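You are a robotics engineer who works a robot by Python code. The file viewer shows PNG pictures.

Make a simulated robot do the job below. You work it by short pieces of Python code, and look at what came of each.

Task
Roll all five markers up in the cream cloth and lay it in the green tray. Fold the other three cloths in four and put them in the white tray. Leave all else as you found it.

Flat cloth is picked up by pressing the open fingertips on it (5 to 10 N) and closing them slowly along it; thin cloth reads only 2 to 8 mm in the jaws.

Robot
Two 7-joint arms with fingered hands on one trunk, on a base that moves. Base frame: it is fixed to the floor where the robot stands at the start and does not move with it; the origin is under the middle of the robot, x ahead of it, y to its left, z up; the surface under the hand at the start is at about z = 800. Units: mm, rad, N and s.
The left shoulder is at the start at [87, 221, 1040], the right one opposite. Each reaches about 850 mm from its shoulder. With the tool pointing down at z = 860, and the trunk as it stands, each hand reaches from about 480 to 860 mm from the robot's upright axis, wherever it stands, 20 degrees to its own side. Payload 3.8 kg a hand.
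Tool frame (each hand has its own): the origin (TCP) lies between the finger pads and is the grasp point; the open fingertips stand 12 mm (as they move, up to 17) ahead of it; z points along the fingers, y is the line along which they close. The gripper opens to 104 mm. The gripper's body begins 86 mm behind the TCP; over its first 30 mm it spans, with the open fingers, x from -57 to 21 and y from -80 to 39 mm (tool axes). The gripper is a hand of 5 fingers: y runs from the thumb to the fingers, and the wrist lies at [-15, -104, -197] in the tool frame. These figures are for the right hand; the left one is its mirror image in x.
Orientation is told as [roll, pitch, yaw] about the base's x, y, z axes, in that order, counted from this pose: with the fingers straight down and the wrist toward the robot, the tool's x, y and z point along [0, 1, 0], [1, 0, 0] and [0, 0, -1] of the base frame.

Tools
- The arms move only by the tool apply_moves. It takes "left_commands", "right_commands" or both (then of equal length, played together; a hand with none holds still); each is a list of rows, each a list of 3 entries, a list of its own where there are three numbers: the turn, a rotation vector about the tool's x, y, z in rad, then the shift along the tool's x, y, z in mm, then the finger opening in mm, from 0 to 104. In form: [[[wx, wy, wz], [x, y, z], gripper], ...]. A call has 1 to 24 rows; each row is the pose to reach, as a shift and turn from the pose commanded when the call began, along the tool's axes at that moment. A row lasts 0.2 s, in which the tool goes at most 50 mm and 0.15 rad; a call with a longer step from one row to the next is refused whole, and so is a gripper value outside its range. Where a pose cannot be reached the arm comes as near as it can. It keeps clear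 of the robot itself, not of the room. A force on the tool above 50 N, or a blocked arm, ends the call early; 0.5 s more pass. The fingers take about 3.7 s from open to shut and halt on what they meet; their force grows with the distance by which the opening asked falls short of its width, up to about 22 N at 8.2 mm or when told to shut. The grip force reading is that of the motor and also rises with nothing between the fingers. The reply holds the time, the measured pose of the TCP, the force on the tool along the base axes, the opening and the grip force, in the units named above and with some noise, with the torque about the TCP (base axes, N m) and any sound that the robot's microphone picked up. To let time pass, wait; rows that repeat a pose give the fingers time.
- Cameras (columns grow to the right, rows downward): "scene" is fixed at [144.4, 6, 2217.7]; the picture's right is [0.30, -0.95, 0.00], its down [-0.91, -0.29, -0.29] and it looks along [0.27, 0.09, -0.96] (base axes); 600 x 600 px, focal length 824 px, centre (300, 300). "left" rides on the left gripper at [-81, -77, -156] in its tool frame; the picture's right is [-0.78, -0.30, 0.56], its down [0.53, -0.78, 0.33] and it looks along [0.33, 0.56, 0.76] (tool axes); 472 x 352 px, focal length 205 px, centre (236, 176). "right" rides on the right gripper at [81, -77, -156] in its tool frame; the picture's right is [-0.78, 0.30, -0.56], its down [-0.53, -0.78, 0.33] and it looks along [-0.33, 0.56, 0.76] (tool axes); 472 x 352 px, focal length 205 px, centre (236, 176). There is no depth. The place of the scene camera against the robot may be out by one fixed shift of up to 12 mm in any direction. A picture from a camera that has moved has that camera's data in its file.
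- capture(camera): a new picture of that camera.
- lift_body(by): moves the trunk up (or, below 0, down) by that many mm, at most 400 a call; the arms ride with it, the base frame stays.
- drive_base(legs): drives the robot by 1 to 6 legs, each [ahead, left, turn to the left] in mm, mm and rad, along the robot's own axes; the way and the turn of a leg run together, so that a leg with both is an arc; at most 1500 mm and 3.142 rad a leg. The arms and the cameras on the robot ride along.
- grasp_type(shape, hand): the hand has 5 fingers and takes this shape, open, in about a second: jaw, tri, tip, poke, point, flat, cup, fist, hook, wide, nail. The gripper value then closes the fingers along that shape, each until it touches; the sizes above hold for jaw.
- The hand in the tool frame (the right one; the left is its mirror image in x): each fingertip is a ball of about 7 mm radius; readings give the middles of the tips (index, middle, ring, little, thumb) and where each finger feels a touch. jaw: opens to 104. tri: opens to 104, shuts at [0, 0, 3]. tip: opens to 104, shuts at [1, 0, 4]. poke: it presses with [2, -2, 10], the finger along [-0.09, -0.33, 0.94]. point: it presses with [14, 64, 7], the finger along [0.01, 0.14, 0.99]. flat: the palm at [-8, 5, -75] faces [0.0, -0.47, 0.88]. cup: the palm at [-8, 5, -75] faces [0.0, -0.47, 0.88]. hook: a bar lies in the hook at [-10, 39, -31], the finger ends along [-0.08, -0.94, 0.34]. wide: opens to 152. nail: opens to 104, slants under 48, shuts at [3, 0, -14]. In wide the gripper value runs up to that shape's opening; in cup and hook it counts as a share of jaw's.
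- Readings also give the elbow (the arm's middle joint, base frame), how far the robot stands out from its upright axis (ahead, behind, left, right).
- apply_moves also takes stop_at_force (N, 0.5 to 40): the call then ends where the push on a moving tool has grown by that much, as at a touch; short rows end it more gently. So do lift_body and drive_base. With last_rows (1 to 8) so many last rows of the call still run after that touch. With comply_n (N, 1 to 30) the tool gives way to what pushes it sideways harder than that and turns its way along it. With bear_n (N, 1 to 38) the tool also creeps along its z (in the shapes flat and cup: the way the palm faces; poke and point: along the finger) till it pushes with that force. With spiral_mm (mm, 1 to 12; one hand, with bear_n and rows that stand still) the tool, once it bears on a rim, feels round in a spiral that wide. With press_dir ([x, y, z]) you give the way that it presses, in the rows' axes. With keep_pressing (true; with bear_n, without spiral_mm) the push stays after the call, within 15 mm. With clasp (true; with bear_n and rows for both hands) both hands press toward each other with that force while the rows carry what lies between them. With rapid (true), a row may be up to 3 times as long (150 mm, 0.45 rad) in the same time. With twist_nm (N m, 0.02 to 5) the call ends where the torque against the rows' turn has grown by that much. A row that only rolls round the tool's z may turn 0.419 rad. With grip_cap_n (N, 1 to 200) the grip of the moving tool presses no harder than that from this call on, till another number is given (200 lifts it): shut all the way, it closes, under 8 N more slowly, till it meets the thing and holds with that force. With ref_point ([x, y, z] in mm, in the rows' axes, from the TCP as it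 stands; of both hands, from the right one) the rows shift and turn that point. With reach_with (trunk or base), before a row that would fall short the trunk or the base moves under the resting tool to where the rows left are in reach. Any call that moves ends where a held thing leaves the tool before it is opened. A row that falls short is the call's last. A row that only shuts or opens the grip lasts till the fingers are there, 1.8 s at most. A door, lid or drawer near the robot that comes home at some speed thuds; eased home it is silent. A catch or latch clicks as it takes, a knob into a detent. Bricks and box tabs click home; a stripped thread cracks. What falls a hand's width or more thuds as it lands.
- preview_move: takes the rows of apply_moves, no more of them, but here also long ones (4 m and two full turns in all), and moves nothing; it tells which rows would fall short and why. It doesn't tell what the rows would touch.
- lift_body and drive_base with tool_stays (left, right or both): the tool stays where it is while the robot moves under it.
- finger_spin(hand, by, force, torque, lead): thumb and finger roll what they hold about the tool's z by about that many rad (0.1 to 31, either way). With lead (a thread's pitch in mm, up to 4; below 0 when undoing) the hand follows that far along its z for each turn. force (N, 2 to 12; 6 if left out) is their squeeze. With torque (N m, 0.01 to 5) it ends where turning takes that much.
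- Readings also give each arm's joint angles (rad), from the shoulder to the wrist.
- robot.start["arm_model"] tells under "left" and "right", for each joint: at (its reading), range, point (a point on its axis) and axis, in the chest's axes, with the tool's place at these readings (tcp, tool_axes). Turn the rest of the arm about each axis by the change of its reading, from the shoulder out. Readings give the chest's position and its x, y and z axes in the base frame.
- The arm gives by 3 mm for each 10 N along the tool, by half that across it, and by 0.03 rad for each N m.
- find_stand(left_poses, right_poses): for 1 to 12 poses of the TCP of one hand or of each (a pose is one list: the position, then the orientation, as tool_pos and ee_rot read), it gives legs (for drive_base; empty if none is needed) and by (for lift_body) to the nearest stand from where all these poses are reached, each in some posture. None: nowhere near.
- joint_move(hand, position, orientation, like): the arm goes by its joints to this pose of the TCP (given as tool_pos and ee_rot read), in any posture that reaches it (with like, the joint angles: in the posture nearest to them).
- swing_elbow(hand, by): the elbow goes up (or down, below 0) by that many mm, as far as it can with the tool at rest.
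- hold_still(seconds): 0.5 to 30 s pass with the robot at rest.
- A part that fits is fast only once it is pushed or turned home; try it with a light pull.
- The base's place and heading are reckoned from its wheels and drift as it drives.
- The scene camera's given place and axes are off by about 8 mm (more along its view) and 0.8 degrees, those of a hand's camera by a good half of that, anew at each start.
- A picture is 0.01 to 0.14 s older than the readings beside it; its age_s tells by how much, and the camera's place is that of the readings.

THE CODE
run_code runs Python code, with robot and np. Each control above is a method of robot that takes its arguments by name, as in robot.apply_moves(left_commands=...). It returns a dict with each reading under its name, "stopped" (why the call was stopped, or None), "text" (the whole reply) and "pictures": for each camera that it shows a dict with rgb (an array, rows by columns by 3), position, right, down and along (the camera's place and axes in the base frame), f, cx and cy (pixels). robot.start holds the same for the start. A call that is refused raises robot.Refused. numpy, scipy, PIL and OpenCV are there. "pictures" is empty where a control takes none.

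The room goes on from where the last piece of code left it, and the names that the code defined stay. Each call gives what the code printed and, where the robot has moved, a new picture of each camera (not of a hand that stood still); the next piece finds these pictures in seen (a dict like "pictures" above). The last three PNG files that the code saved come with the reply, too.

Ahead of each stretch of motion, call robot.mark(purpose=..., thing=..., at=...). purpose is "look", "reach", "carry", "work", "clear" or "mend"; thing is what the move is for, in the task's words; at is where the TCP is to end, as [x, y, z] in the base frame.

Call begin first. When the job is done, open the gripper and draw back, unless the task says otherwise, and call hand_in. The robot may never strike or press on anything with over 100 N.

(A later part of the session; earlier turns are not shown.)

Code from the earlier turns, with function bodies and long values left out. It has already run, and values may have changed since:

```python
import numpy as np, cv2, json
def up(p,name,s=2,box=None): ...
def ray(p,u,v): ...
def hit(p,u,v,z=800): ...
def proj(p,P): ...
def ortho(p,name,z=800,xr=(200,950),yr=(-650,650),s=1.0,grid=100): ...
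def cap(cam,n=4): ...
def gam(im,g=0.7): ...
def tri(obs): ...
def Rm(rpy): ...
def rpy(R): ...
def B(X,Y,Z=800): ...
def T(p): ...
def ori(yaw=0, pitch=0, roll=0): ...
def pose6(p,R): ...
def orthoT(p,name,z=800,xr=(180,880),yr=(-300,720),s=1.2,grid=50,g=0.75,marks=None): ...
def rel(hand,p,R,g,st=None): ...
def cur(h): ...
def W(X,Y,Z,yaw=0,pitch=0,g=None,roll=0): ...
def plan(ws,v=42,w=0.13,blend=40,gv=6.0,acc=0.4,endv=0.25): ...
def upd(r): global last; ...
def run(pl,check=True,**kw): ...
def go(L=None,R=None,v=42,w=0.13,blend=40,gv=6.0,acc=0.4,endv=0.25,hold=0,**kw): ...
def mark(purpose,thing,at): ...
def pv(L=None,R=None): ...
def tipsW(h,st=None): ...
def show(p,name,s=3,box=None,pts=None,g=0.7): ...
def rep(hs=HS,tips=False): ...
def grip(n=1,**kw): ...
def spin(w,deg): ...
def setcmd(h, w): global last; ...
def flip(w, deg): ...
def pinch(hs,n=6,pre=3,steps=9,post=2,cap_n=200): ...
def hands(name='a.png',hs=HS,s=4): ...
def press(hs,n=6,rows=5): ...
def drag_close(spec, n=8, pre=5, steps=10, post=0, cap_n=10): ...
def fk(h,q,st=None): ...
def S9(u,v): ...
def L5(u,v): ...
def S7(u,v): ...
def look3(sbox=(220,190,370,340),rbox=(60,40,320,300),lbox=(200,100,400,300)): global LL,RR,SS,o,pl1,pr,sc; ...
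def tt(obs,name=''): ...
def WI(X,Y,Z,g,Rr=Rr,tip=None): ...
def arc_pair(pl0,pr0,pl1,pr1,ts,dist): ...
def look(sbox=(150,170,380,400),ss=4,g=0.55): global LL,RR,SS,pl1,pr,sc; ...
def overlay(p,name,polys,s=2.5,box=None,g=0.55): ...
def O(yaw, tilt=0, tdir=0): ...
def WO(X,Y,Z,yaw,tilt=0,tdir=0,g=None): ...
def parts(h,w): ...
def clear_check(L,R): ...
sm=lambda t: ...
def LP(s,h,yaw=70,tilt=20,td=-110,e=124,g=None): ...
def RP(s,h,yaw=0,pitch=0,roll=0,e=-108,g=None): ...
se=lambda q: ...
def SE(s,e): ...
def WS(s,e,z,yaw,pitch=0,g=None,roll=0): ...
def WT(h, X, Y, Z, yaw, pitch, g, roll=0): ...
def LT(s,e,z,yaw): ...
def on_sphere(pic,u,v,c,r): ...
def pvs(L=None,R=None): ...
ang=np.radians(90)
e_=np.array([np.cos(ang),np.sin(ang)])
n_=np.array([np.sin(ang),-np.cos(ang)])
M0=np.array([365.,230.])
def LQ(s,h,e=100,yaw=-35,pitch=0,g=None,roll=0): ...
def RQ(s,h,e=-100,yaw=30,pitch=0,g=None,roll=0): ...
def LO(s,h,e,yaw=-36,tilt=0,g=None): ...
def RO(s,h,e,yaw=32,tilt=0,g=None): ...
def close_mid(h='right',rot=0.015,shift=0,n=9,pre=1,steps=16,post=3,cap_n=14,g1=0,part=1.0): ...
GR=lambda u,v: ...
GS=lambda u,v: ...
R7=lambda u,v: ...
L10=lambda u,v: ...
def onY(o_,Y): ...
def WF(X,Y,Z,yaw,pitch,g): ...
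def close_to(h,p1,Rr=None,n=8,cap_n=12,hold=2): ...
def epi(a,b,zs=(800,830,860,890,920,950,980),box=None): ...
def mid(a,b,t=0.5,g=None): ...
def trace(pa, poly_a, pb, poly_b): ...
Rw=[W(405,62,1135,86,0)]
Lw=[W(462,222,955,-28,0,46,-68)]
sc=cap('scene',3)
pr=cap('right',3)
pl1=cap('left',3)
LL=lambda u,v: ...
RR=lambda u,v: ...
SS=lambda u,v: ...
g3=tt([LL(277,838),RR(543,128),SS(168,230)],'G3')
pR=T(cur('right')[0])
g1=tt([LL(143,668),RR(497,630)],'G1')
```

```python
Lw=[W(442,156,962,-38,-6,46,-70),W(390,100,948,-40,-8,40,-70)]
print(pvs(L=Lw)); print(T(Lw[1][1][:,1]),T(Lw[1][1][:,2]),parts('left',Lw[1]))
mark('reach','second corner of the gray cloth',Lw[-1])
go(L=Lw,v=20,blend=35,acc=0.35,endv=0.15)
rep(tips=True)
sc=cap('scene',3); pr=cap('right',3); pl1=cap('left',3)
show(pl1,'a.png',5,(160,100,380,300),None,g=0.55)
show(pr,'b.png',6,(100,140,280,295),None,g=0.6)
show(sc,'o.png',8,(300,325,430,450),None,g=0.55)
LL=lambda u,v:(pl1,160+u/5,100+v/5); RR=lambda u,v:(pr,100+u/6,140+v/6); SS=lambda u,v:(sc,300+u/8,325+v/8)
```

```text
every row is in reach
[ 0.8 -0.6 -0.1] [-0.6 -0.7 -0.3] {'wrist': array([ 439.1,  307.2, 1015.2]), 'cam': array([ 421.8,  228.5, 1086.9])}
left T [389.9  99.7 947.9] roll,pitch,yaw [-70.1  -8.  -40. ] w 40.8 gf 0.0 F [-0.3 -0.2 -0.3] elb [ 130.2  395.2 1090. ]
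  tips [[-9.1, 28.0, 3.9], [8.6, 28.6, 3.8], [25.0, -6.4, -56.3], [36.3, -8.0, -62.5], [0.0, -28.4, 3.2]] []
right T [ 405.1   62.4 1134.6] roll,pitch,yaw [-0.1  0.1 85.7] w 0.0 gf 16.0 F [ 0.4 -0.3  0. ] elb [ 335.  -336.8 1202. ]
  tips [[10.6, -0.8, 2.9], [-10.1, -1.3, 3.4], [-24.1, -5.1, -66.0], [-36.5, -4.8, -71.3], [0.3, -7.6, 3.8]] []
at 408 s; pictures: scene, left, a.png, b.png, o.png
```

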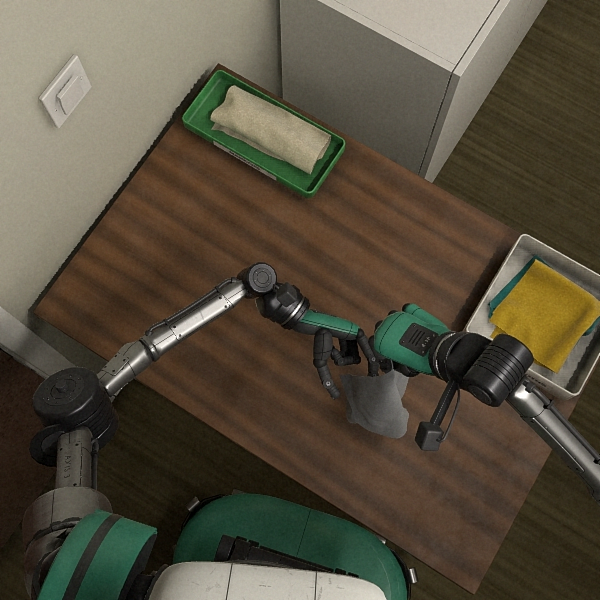

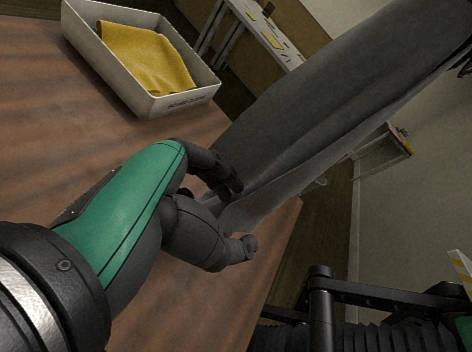

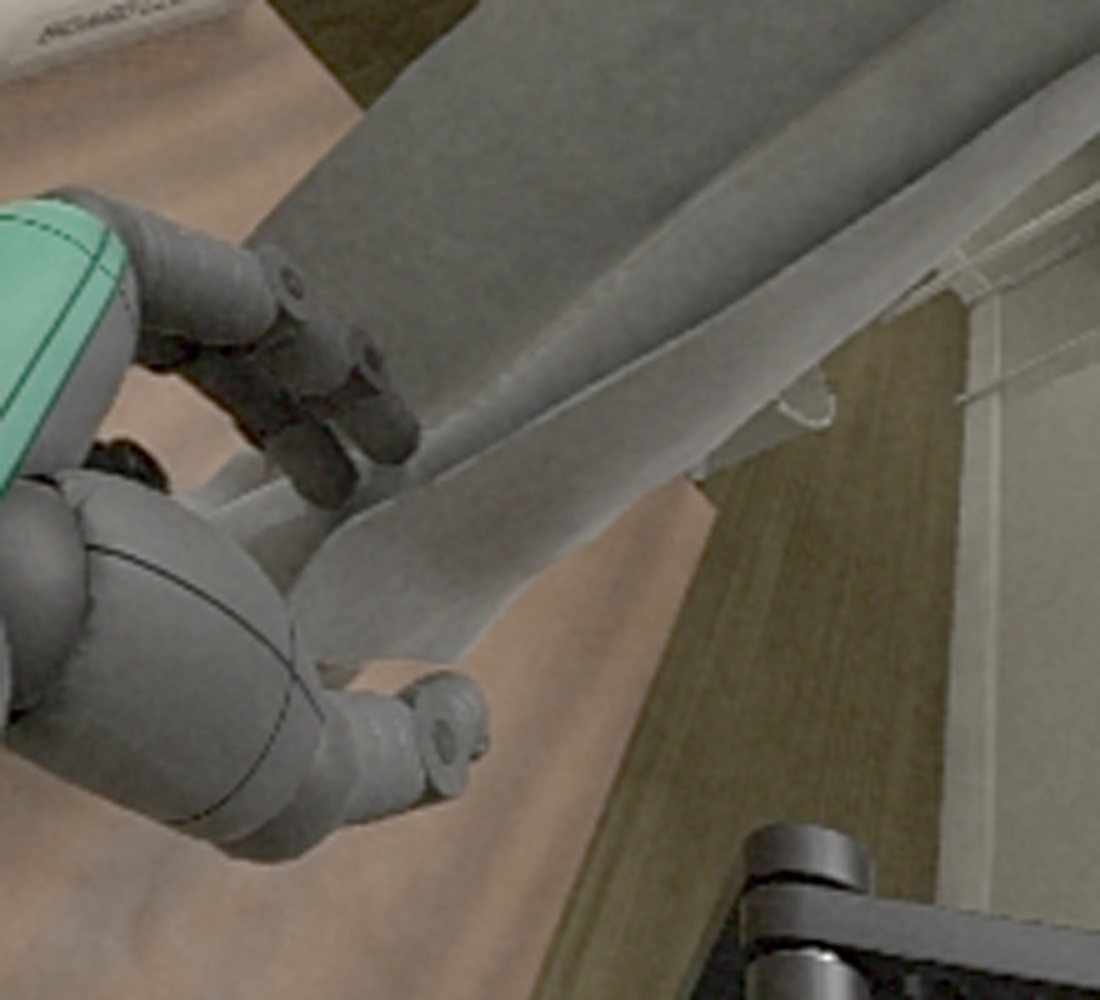

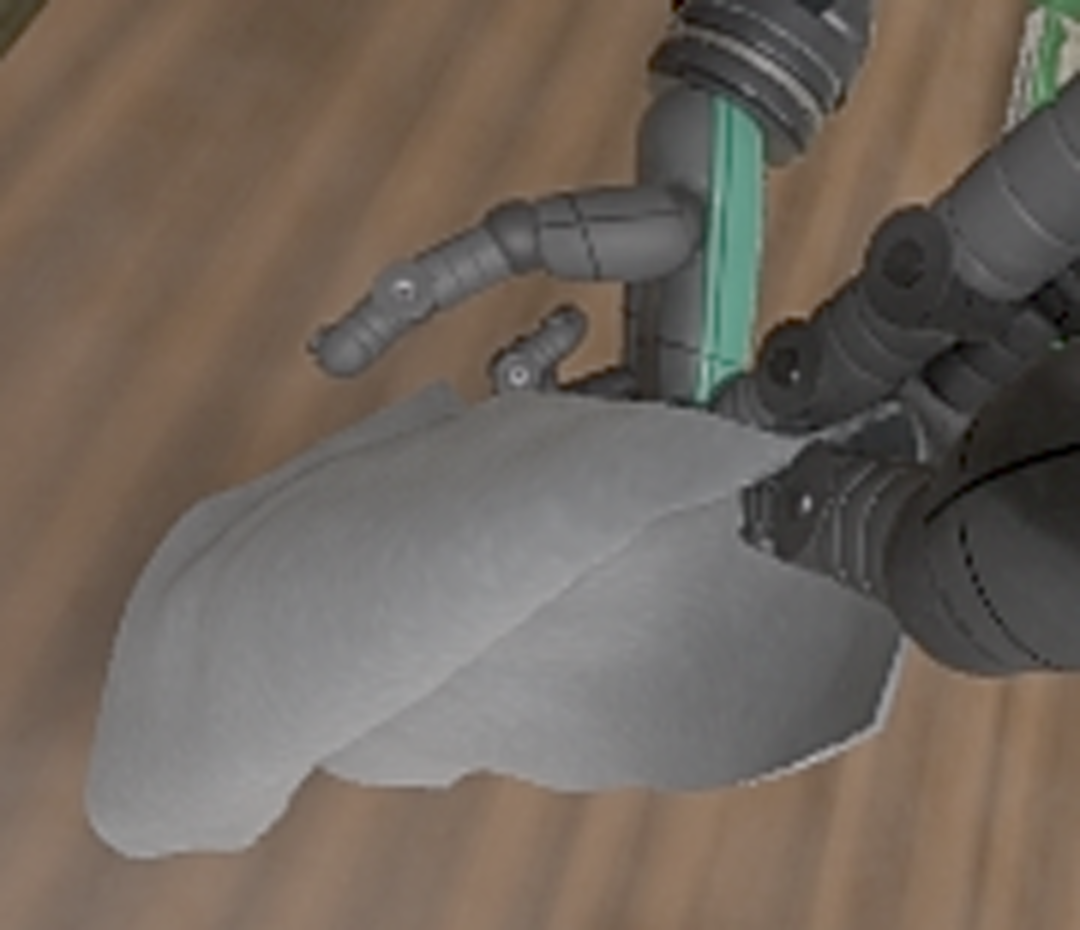

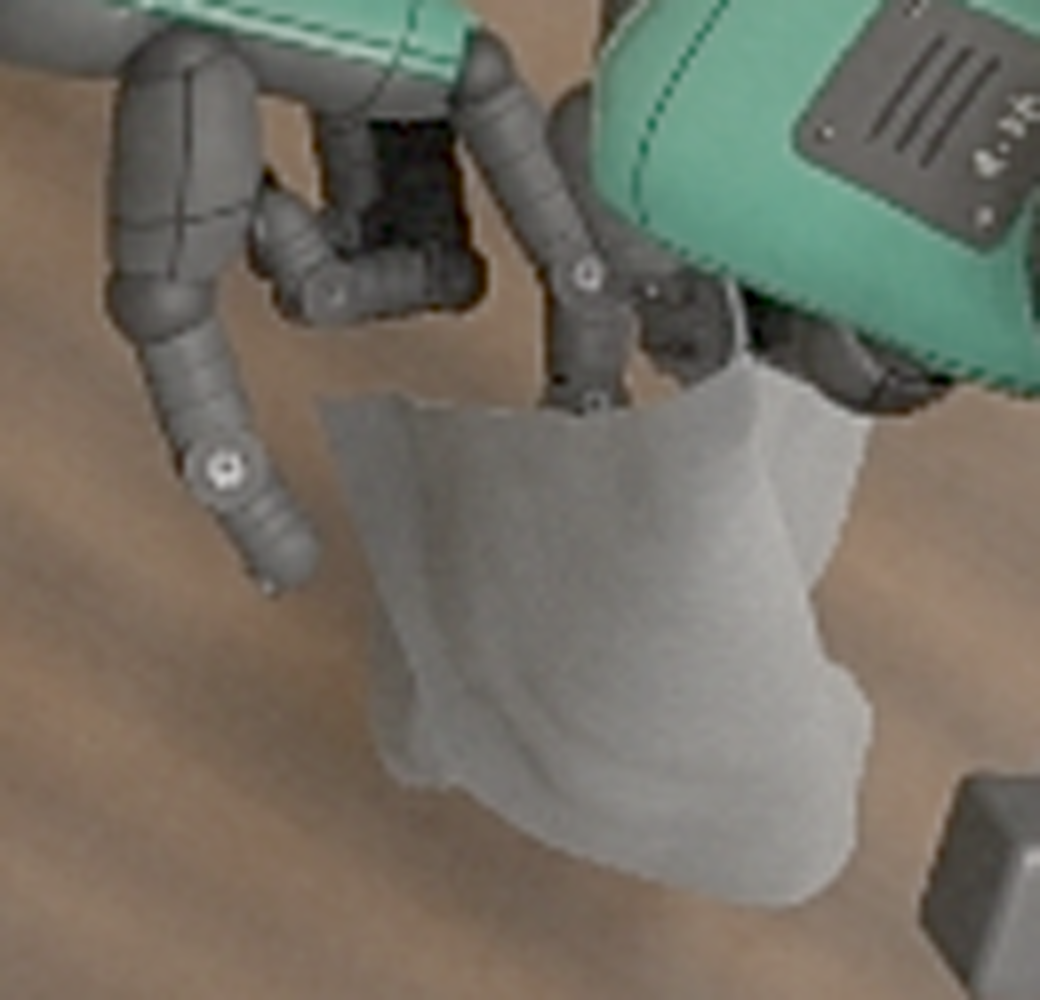

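```python
mark('work','second corner of the gray cloth',cur('left')[0])
p,Rr=cur('left')
close_to('left',p,n=8,cap_n=15,hold=2)
rep(tips=True)
sc=cap('scene',3); pr=cap('right',3); pl1=cap('left',3)
show(pl1,'a.png',5,(160,100,380,300),None,g=0.55)
show(pr,'b.png',6,(100,140,280,295),None,g=0.6)
show(sc,'o.png',8,(300,325,430,450),None,g=0.55)
```

```text
left T [390.3  99.6 948. ] roll,pitch,yaw [-70.1  -7.9 -40. ] w 6.6 gf 14.7 F [-0.3 -0.3 -0.1] elb [ 130.2  395.2 1090. ]
  tips [[-7.7, 9.0, 4.2], [10.4, 7.1, 2.2], [24.9, -4.3, -65.5], [37.8, -6.3, -69.6], [-2.2, -3.6, 0.0]] []
right T [ 405.1   62.4 1134.5] roll,pitch,yaw [-0.1  0.1 85.7] w 0.0 gf 16.0 F [ 0.4 -0.4  0. ] elb [ 335.  -336.8 1202. ]
  tips [[10.6, -0.8, 2.9], [-10.1, -1.3, 3.4], [-24.1, -5.1, -66.0], [-36.5, -4.8, -71.3], [0.3, -7.6, 3.8]] []
at 412 s; pictures: scene, left, a.png, b.png, o.png
```

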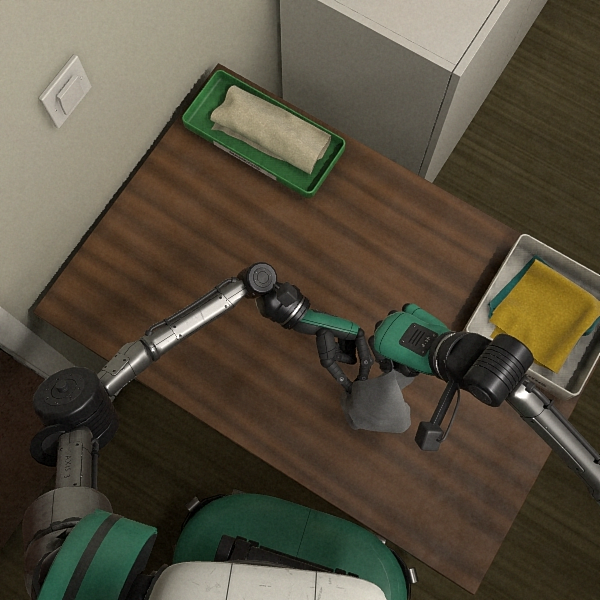

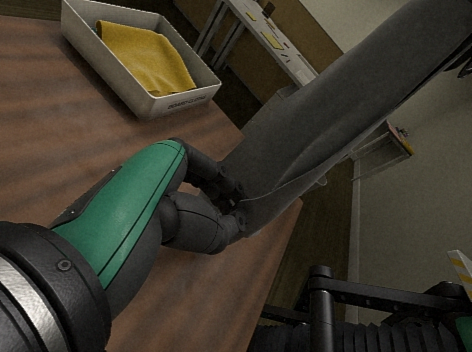

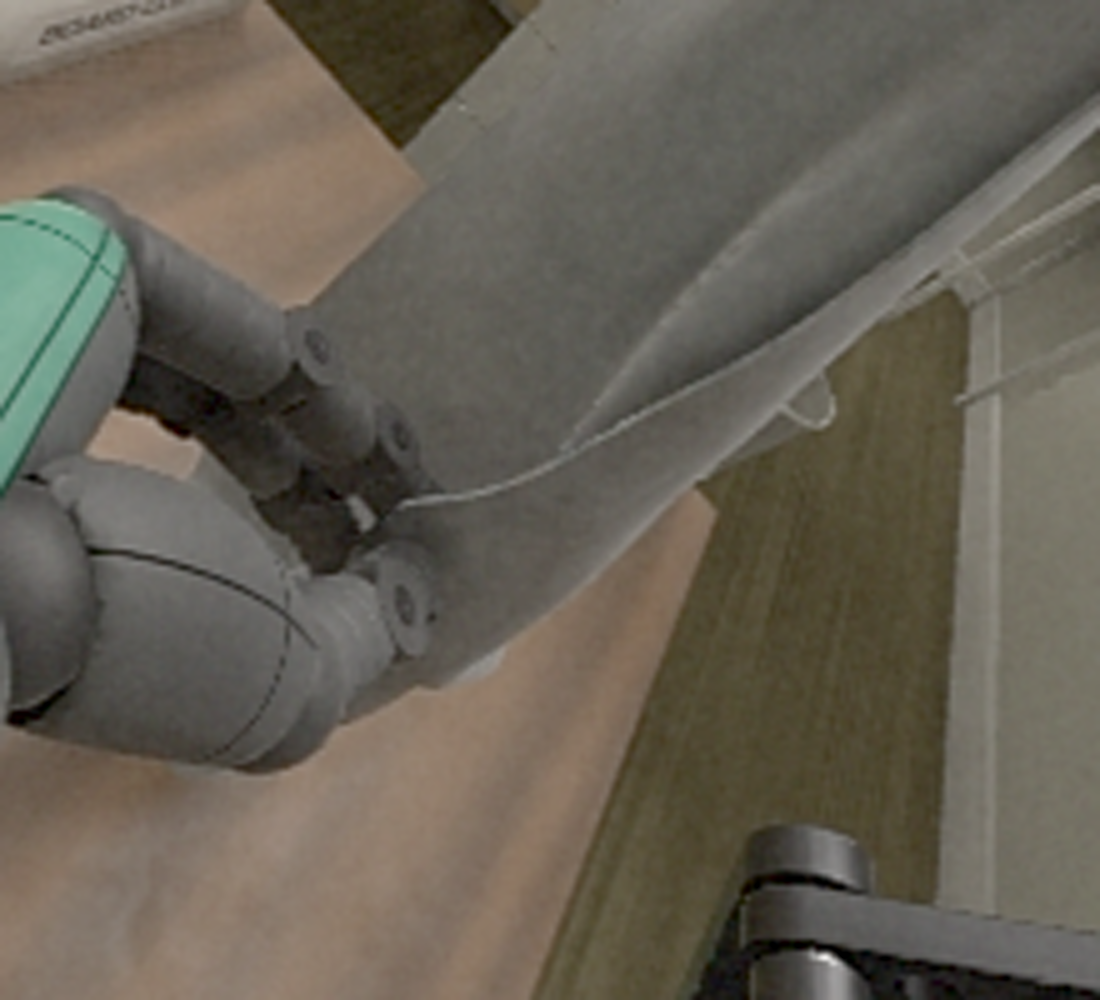

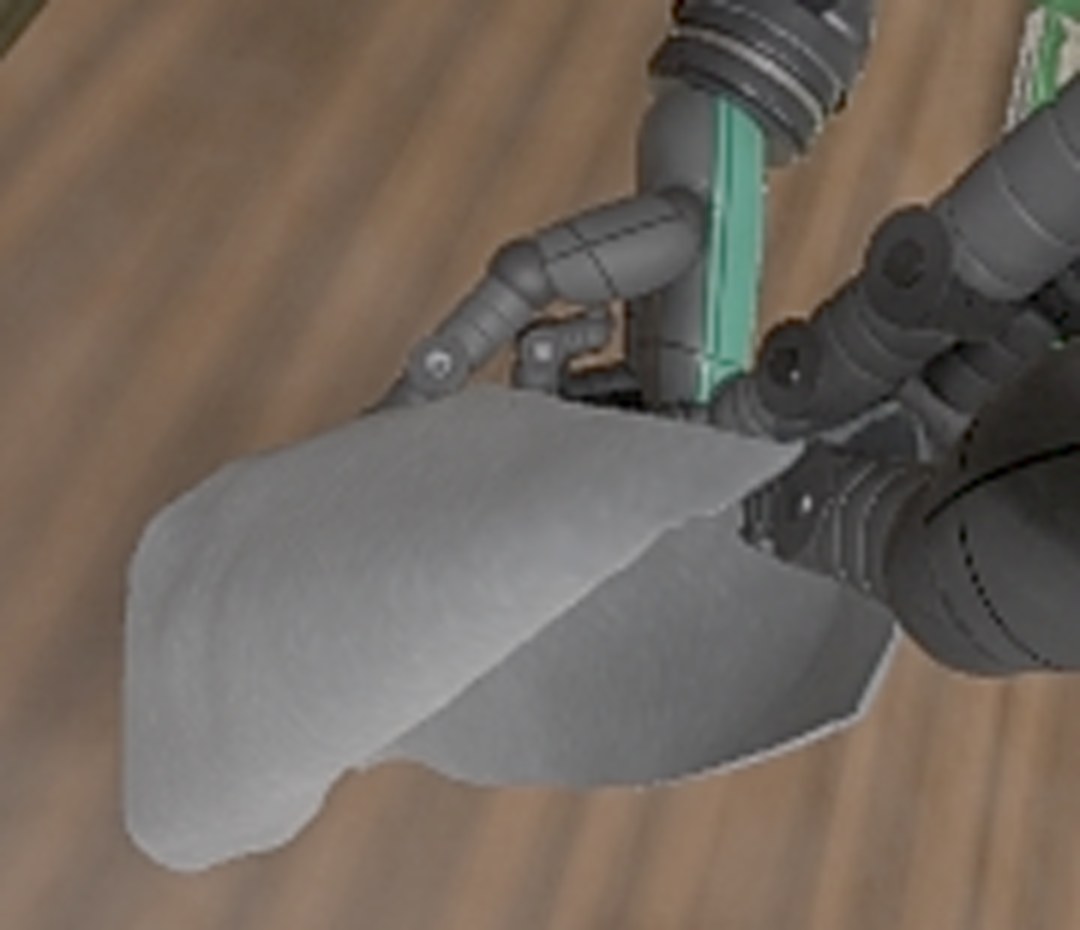

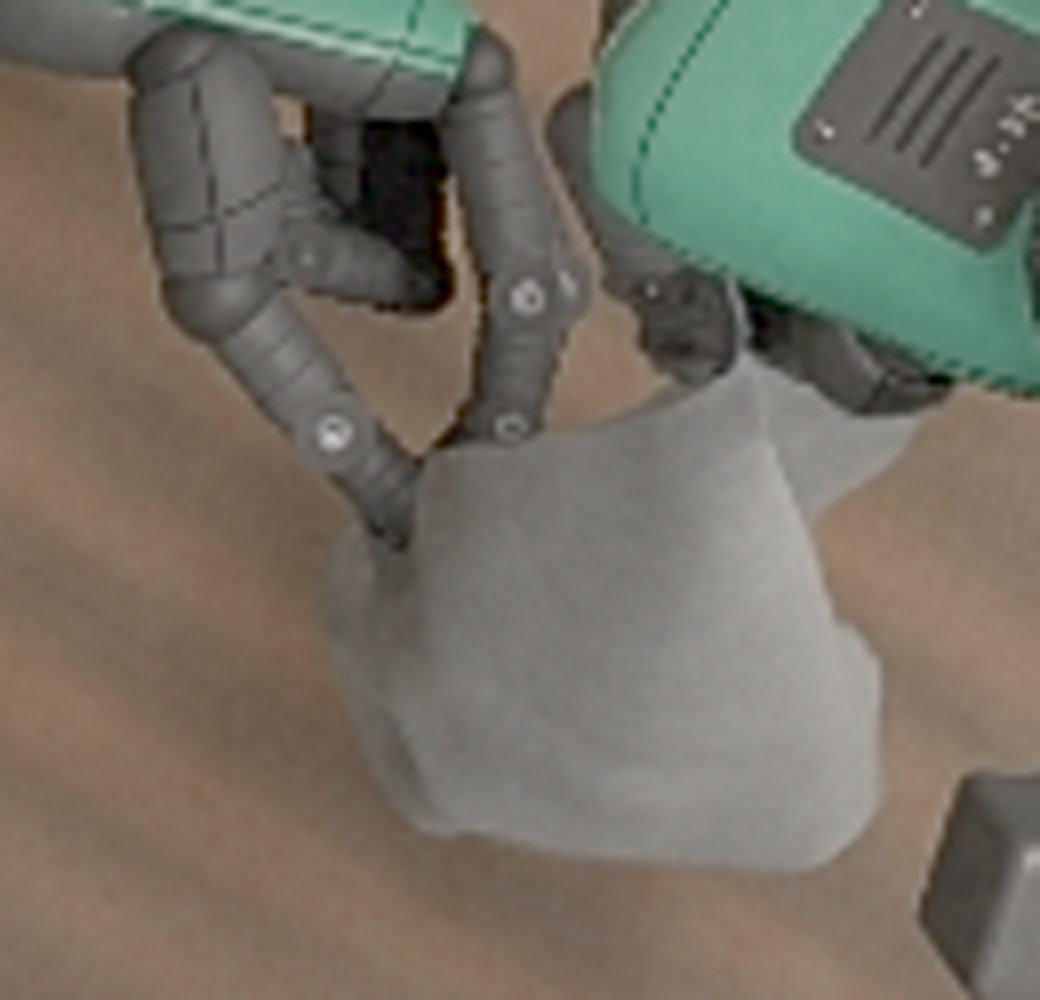

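```python
print(ang,M0,n_,e_)
def pairs(spec,span):
    Lw=[];Rw=[]
    for (X,Y,Z,th,hd,ly,lp,lr,ry,sp) in spec:
        d=sp*np.array([np.cos(np.radians(th))*np.cos(np.radians(hd)),np.cos(np.radians(th))*np.sin(np.radians(hd)),-np.sin(np.radians(th))])
        Rw.append(W(X,Y,Z,ry,0)); Lw.append(W(X+d[0],Y+d[1],Z+d[2],ly,lp,None,lr))
    return Lw,Rw
Lw,Rw=pairs([(385,76,1140,54,95,-38,-5,-52,68,188),(350,102,1130,26,90,-36,-2,-28,48,188),(310,136,1105,-1.5,90,-34,0,-5,34,188)],188)
for a,b in zip(Lw,Rw): print(T(a[0]),T(b[0]))
print(pvs(L=Lw,R=Rw)); clear_check(Lw,Rw)
```

```text
1.5707963267948966 [365. 230.] [ 1. -0.] [0. 1.]
[375.4 186.1 987.9] [ 385.   76. 1140.]
[ 350.   271.  1047.6] [ 350.  102. 1130.]
[ 310.   323.9 1109.9] [ 310.  136. 1105.]
every row is in reach
span 188 cam-cam 299 Lcam-Rhand 207 Rcam-Lhand 355 wrists 464
span 188 cam-cam 230 Lcam-Rhand 239 Rcam-Lhand 304 wrists 416
span 188 cam-cam 152 Lcam-Rhand 230 Rcam-Lhand 226 wrists 343
at 412 s; pictures: scene
```

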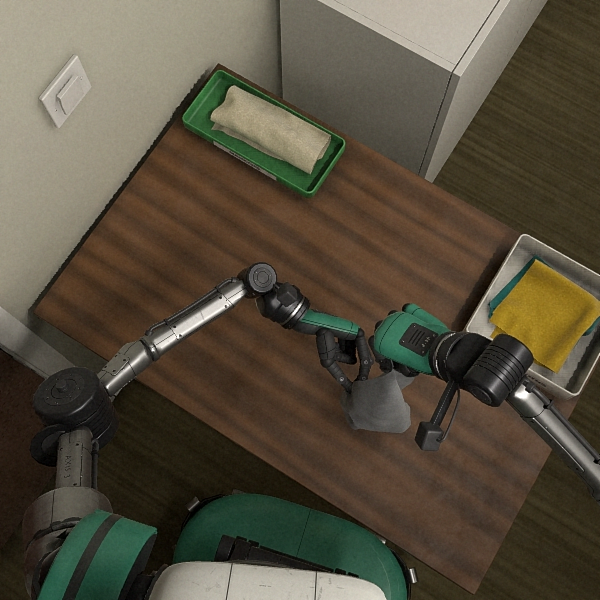

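```python
mark('work','gray cloth',Rw[-1])
go(L=Lw,R=Rw,v=22,w=0.1,blend=50,acc=0.25,endv=0.15)
rep(tips=True)
look(sbox=(180,290,440,520),ss=4)
```

```text
left T [ 310.4  323.6 1111.5] roll,pitch,yaw [ -5.1  -0.5 -34.4] w 5.7 gf 14.6 F [-0.1 -0.7 -0.2] elb [ -65.   511.1 1257. ]
  tips [[-7.7, 9.0, 4.2], [9.1, 6.5, 1.6], [24.9, -4.3, -65.5], [37.8, -6.3, -69.6], [-1.9, -3.1, 1.1]] []
right T [ 309.8  135.9 1105.6] roll,pitch,yaw [ 0.1 -0.1 34. ] w 0.0 gf 16.1 F [0.4 0.4 0.6] elb [ 366.  -221.2 1211. ]
  tips [[11.0, -0.5, 2.8], [-10.1, -1.3, 3.4], [-24.1, -5.1, -66.0], [-36.5, -4.8, -71.3], [0.9, -7.6, 4.1]] []
at 417 s; pictures: scene, right, left, a.png, b.png, o.png
```

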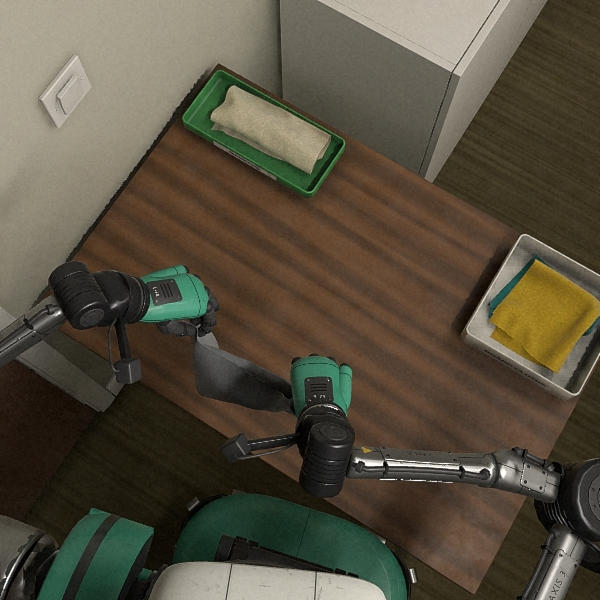

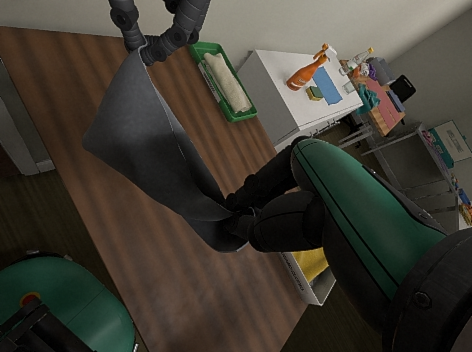

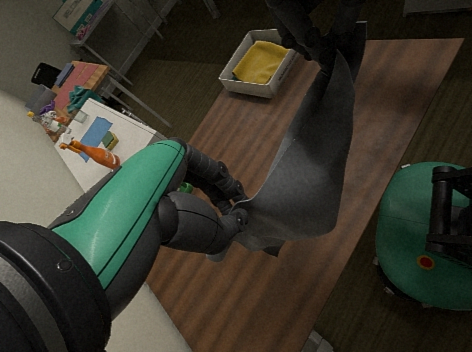

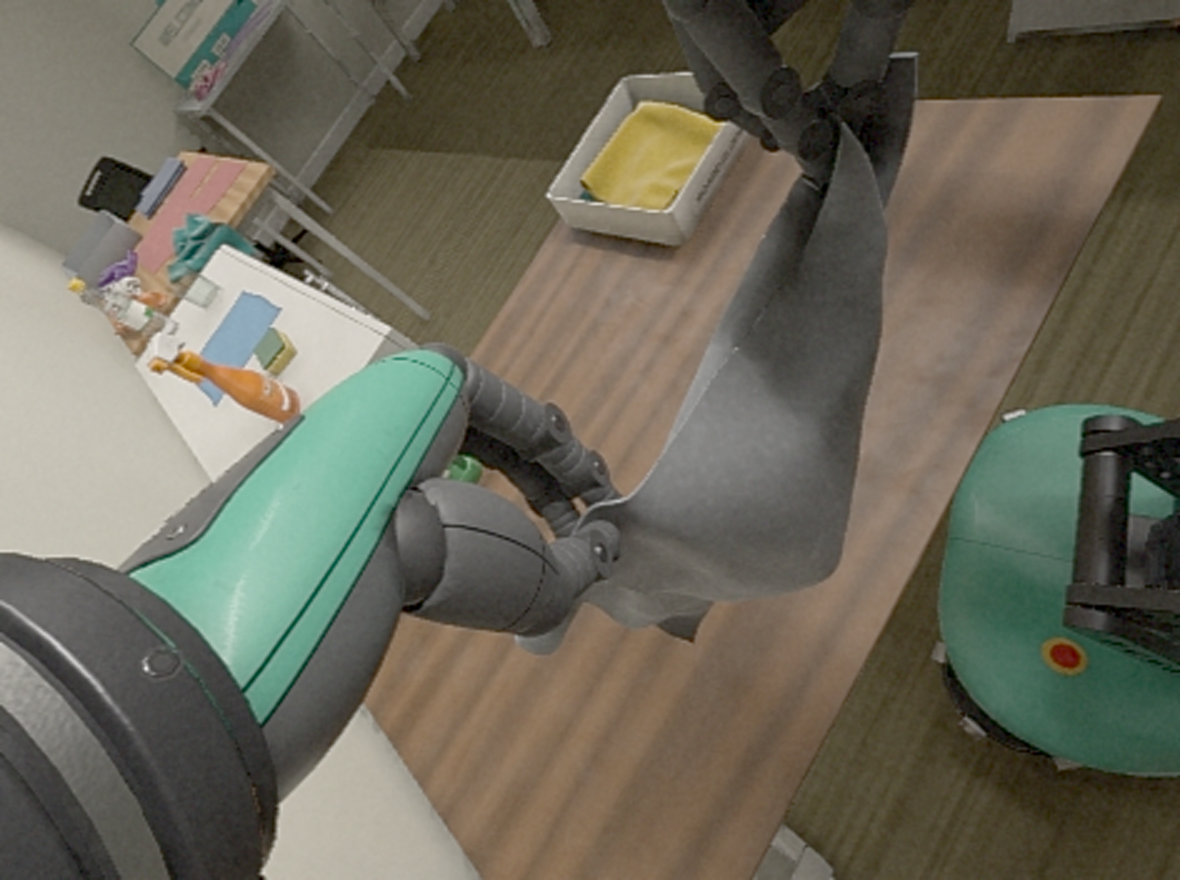

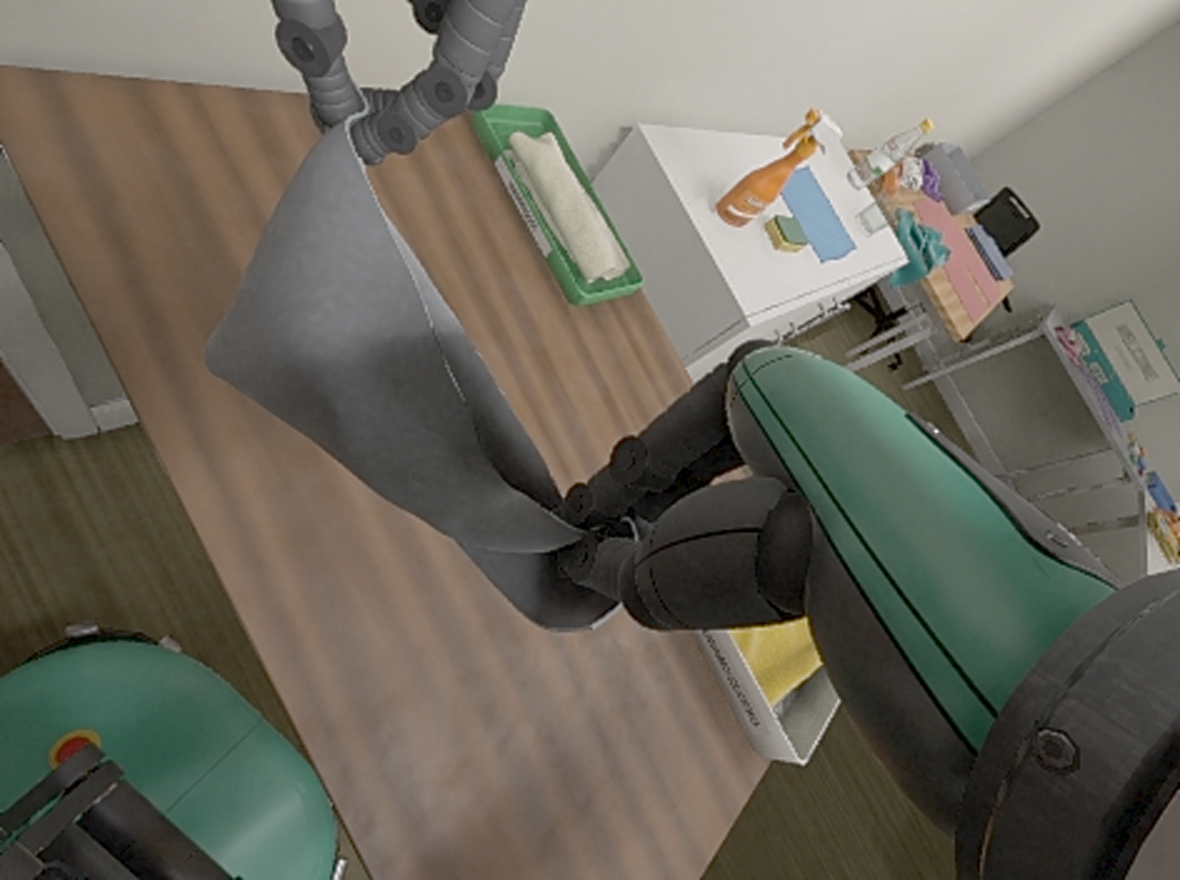

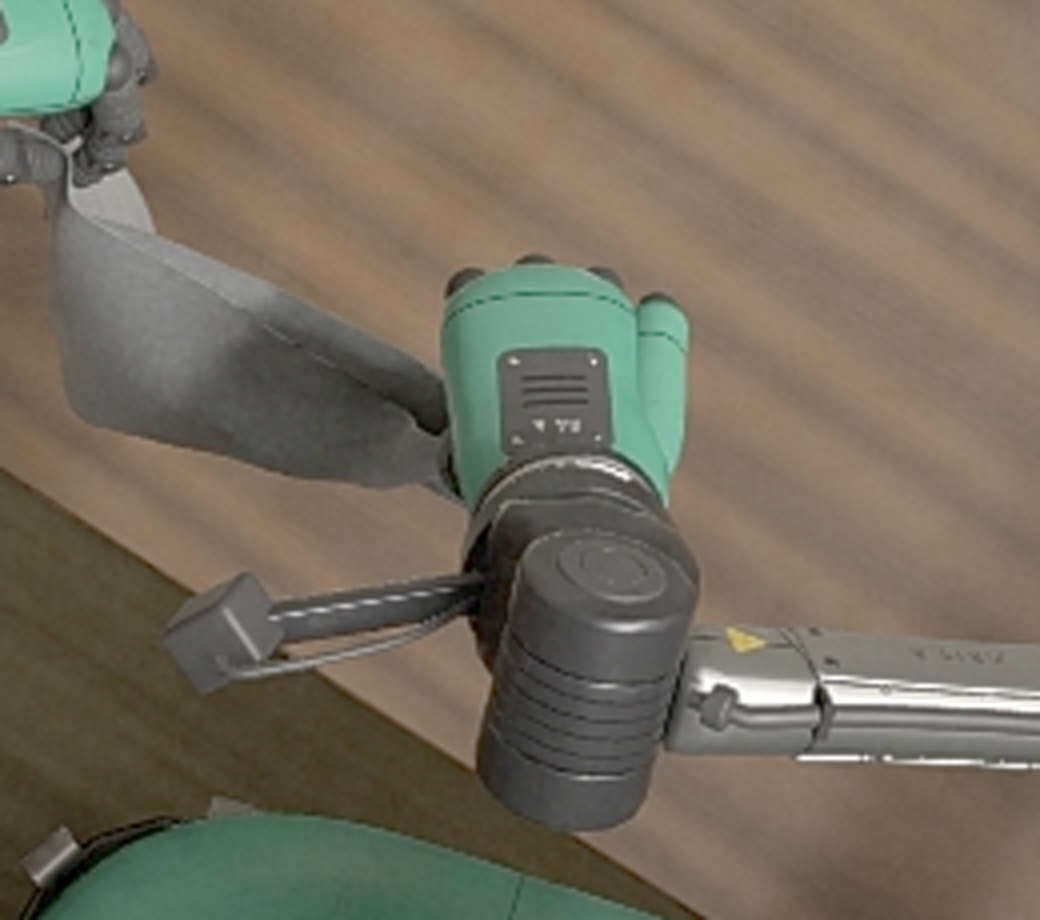

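```python
sc=cap('scene',3); pr=cap('right',4); pl1=cap('left',4)
show(pl1,'a.png',4.5,(190,10,390,275),None,g=0.45)
show(pr,'b.png',4.5,(70,30,290,265),None,g=0.45)
show(sc,'o.png',7,(175,305,325,435),None,g=0.45)
LL=lambda u,v:(pl1,190+u/4.5,10+v/4.5); RR=lambda u,v:(pr,70+u/4.5,30+v/4.5); SS=lambda u,v:(sc,175+u/7,305+v/7)
```

```text
at 417 s; pictures: a.png, b.png, o.png
```

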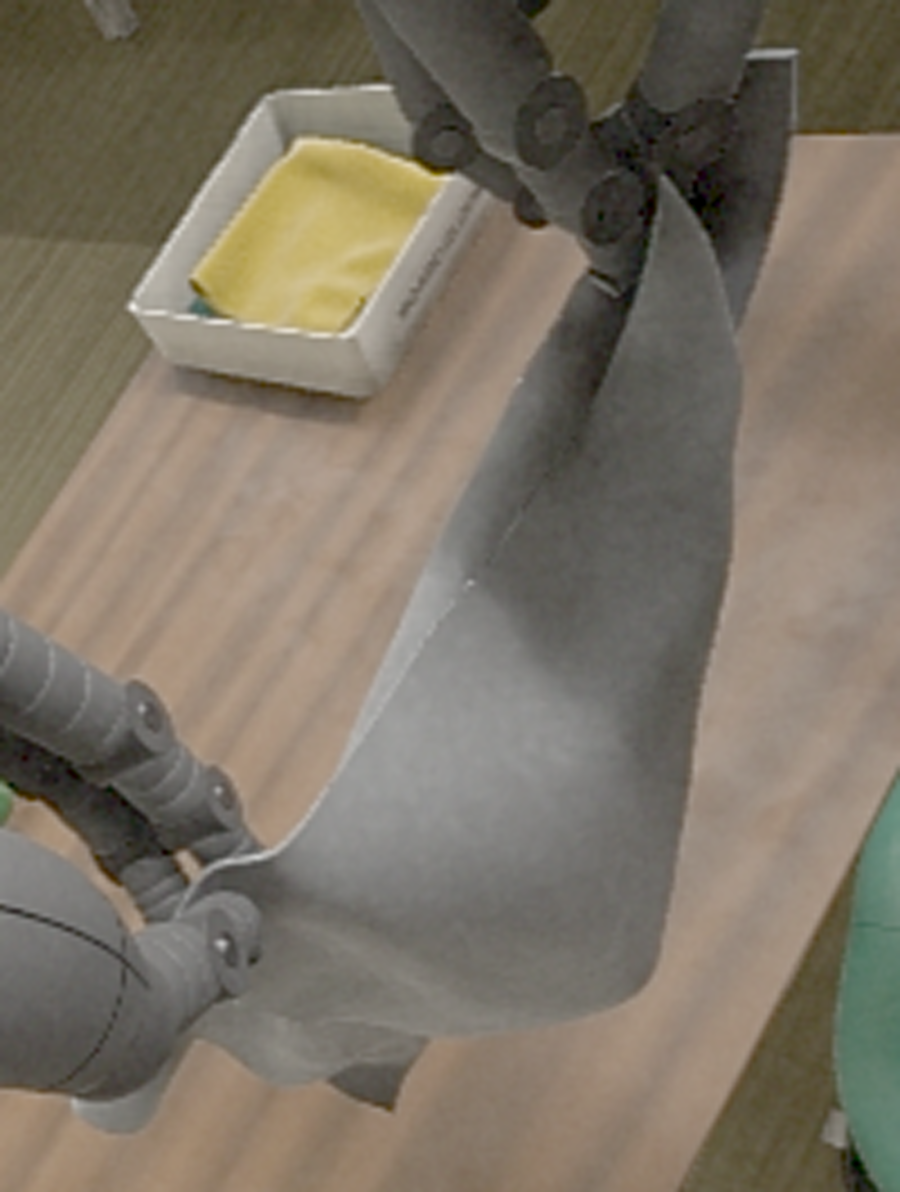

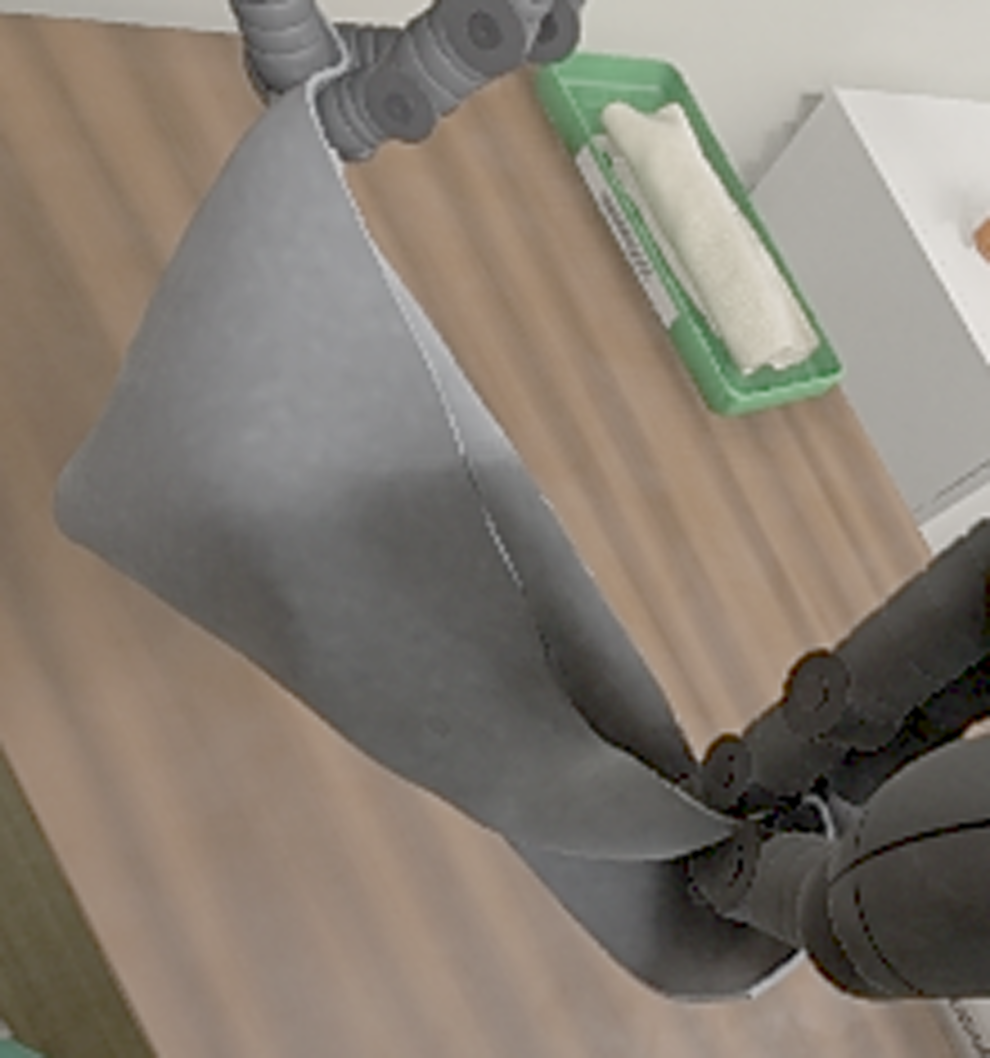

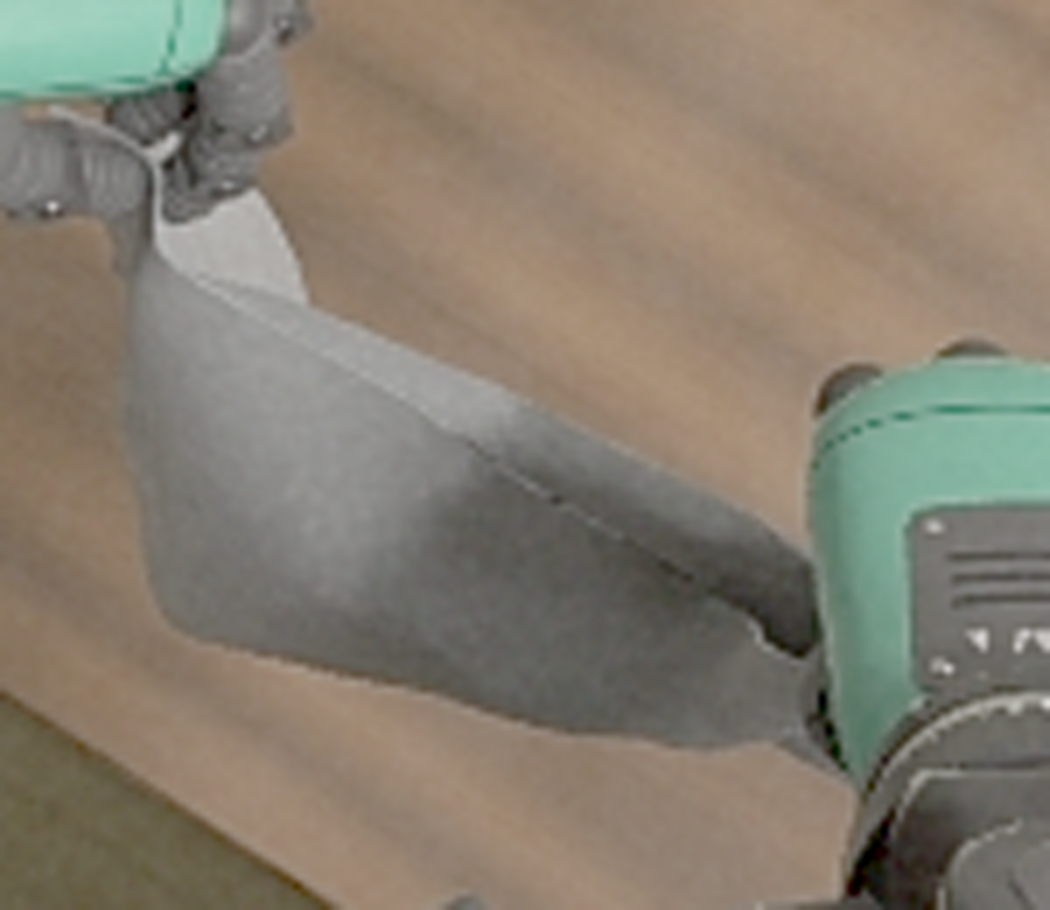

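```python
tt([LL(640,985),RR(60,510),SS(170,620)],'bulge')
print('top edge R vs S'); trace(RR,[(310,90),(345,180),(400,310),(460,450),(520,580),(560,690),(610,745),(680,790),(725,820)],SS,[(150,160),(160,245),(200,290),(330,365),(470,450),(560,500),(690,580),(750,620),(770,650),(805,662)])
print('top edge R vs L'); trace(RR,[(310,90),(345,180),(400,310),(460,450),(520,580),(560,690),(610,745),(680,790),(725,820)],LL,[(200,880),(270,855),(320,805),(390,700),(470,580),(560,460),(615,350),(650,240),(662,175)])
print('G2'); 
for z in (1100,1110,1120,1130,1140): P=hit(*LL(795,50),z); print(T(P),((proj(pr,P)-[70,30])*4.5).round())
print('G4')
for z in (830,850,870,900,930): P=hit(*LL(393,1110),z); print(T(P),np.linalg.norm(P-cur('left')[0]).round(),((proj(pr,P)-[70,30])*4.5).round(),((proj(sc,P)-[175,305])*7).round())
tt([LL(110,1130),SS(270,210)],'lobe')
```

```text
bulge [ 247.6  284.4 1000.5] [array([4.8, 2.7]), array([ 2.1, -1.4]), array([ 1.7, -1.6])]
top edge R vs S
(310, 90) [155. 202.] [ 303.  314. 1103.] 0.0
(345, 180) [257. 323.] [ 292.  280. 1117.] 0.4
(400, 310) [360. 383.] [ 294.  258. 1109.] 0.4
(460, 450) [484. 458.] [ 295.  230. 1102.] 0.1
(520, 580) [610. 531.] [ 297.  203. 1096.] 0.2
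(560, 690) [713. 595.] [ 298.  180. 1087.] 0.1
(610, 745) [766. 643.] [ 293.  164. 1102.] 0.1
(680, 790) [805. 662.] [ 291.  152. 1121.] 3.1
(725, 820) [805. 662.] [ 287.  148. 1137.] 9.0
top edge R vs L
(310, 90) [559. 462.] [ 261.  247. 1173.] 4.1
(345, 180) [559. 462.] [ 265.  242. 1165.] 4.7
(400, 310) [559. 462.] [ 272.  232. 1150.] 5.1
(460, 450) [559. 462.] [ 282.  219. 1129.] 5.5
(520, 580) [559. 462.] [ 296.  202. 1102.] 5.3
(560, 690) [559. 462.] [ 312.  182. 1070.] 7.4
(610, 745) [360. 745.] [578. 176. 613.] 0.1
(680, 790) [632. 298.] [ 309.  149. 1092.] 0.0
(725, 820) [653. 222.] [ 307.  140. 1105.] 0.1
G2
[ 300.2   84.5 1100. ] [ 819. 1084.]
[ 295.1   97.4 1110. ] [ 802. 1041.]
[ 290.   110.4 1120. ] [782. 993.]
[ 284.9  123.4 1130. ] [760. 938.]
[ 279.7  136.4 1140. ] [734. 875.]
G4
[346.2 372.7 830. ] 288.0 [231. 456.] [188. 212.]
[340.1 369.9 850. ] 267.0 [225. 442.] [174. 219.]
[334.  367.1 870. ] 247.0 [219. 427.] [160. 225.]
[324.9 363.  900. ] 216.0 [208. 400.] [138. 235.]
[315.7 358.8 930. ] 185.0 [195. 369.] [114. 246.]
lobe [ 299.7  323.3 1135.1] [array([ 18.7, -47.1]), array([-26.3,  -8. ])]
at 417 s; pictures: none, as the robot has not moved
```

```python
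Lw=[W(310,332,1108,-14,2,None,-12)]; Rw=[W(310,128,1103,14,2,None,12)]
print(pvs(L=Lw,R=Rw)); clear_check(Lw,Rw)
Lw2=[W(310,332,1108,-18,0,None,-12)]; Rw2=[W(310,128,1103,22,0,None,12)]
print(pvs(L=Lw2,R=Rw2)); clear_check(Lw2,Rw2)
for a in Lw+Lw2: print(parts('left',a))
for a in Rw+Rw2: print(parts('right',a))
```

```text
every row is in reach
span 204 cam-cam 153 Lcam-Rhand 237 Rcam-Lhand 234 wrists 365
every row is in reach
span 204 cam-cam 169 Lcam-Rhand 247 Rcam-Lhand 247 wrists 380
{'wrist': array([ 216.2,  412.7, 1293.8]), 'cam': array([ 218.3,  306.6, 1274.6])}
{'wrist': array([ 228.3,  417. , 1297.6]), 'cam': array([ 222.3,  311.3, 1277.4])}
{'wrist': array([ 216.2,   47.3, 1288.8]), 'cam': array([ 218.3,  153.4, 1269.6])}
{'wrist': array([ 234.4,   37.5, 1292.6]), 'cam': array([ 221.1,  142.5, 1272.4])}
at 417 s; pictures: scene
```

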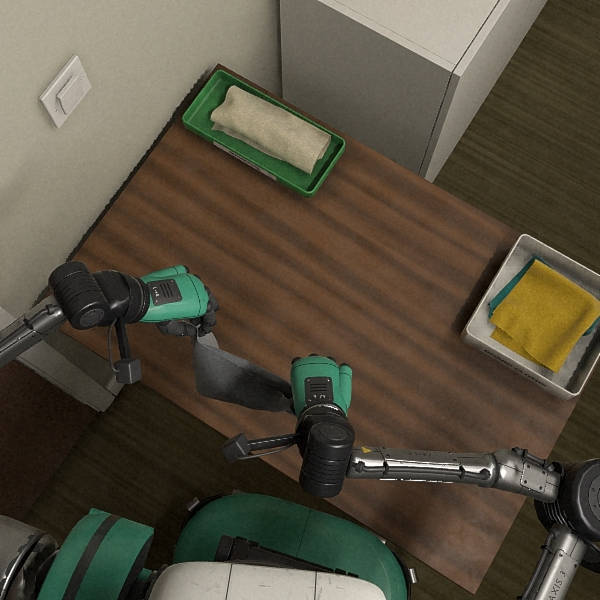

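```python
mark('work','gray cloth',Rw[-1])
go(L=Lw,R=Rw,v=6,w=0.07,acc=0.35,endv=0.2,hold=0)
rep(tips=True)
look(sbox=(160,290,360,470),ss=5,g=0.45)
```

```text
left T [ 310.4  331.8 1107.3] roll,pitch,yaw [-11.8   2.2 -13.8] w 5.4 gf 15.0 F [-0.1 -0.9 -0.2] elb [-100.5  504.9 1276. ]
  tips [[-8.2, 8.5, 3.3], [9.1, 6.5, 1.6], [24.9, -4.3, -65.5], [37.8, -6.3, -69.6], [-1.9, -3.1, 1.1]] []
right T [ 310.7  127.8 1102.7] roll,pitch,yaw [11.7  2.1 14.2] w 0.0 gf 16.1 F [-0.4  0.8  0.3] elb [ 364.3 -234.1 1205. ]
  tips [[11.0, -0.5, 2.8], [-10.1, -1.3, 3.4], [-24.1, -5.1, -66.0], [-36.5, -4.8, -71.3], [0.9, -7.6, 4.1]] []
at 420 s; pictures: scene, right, left, a.png, b.png, o.png
```

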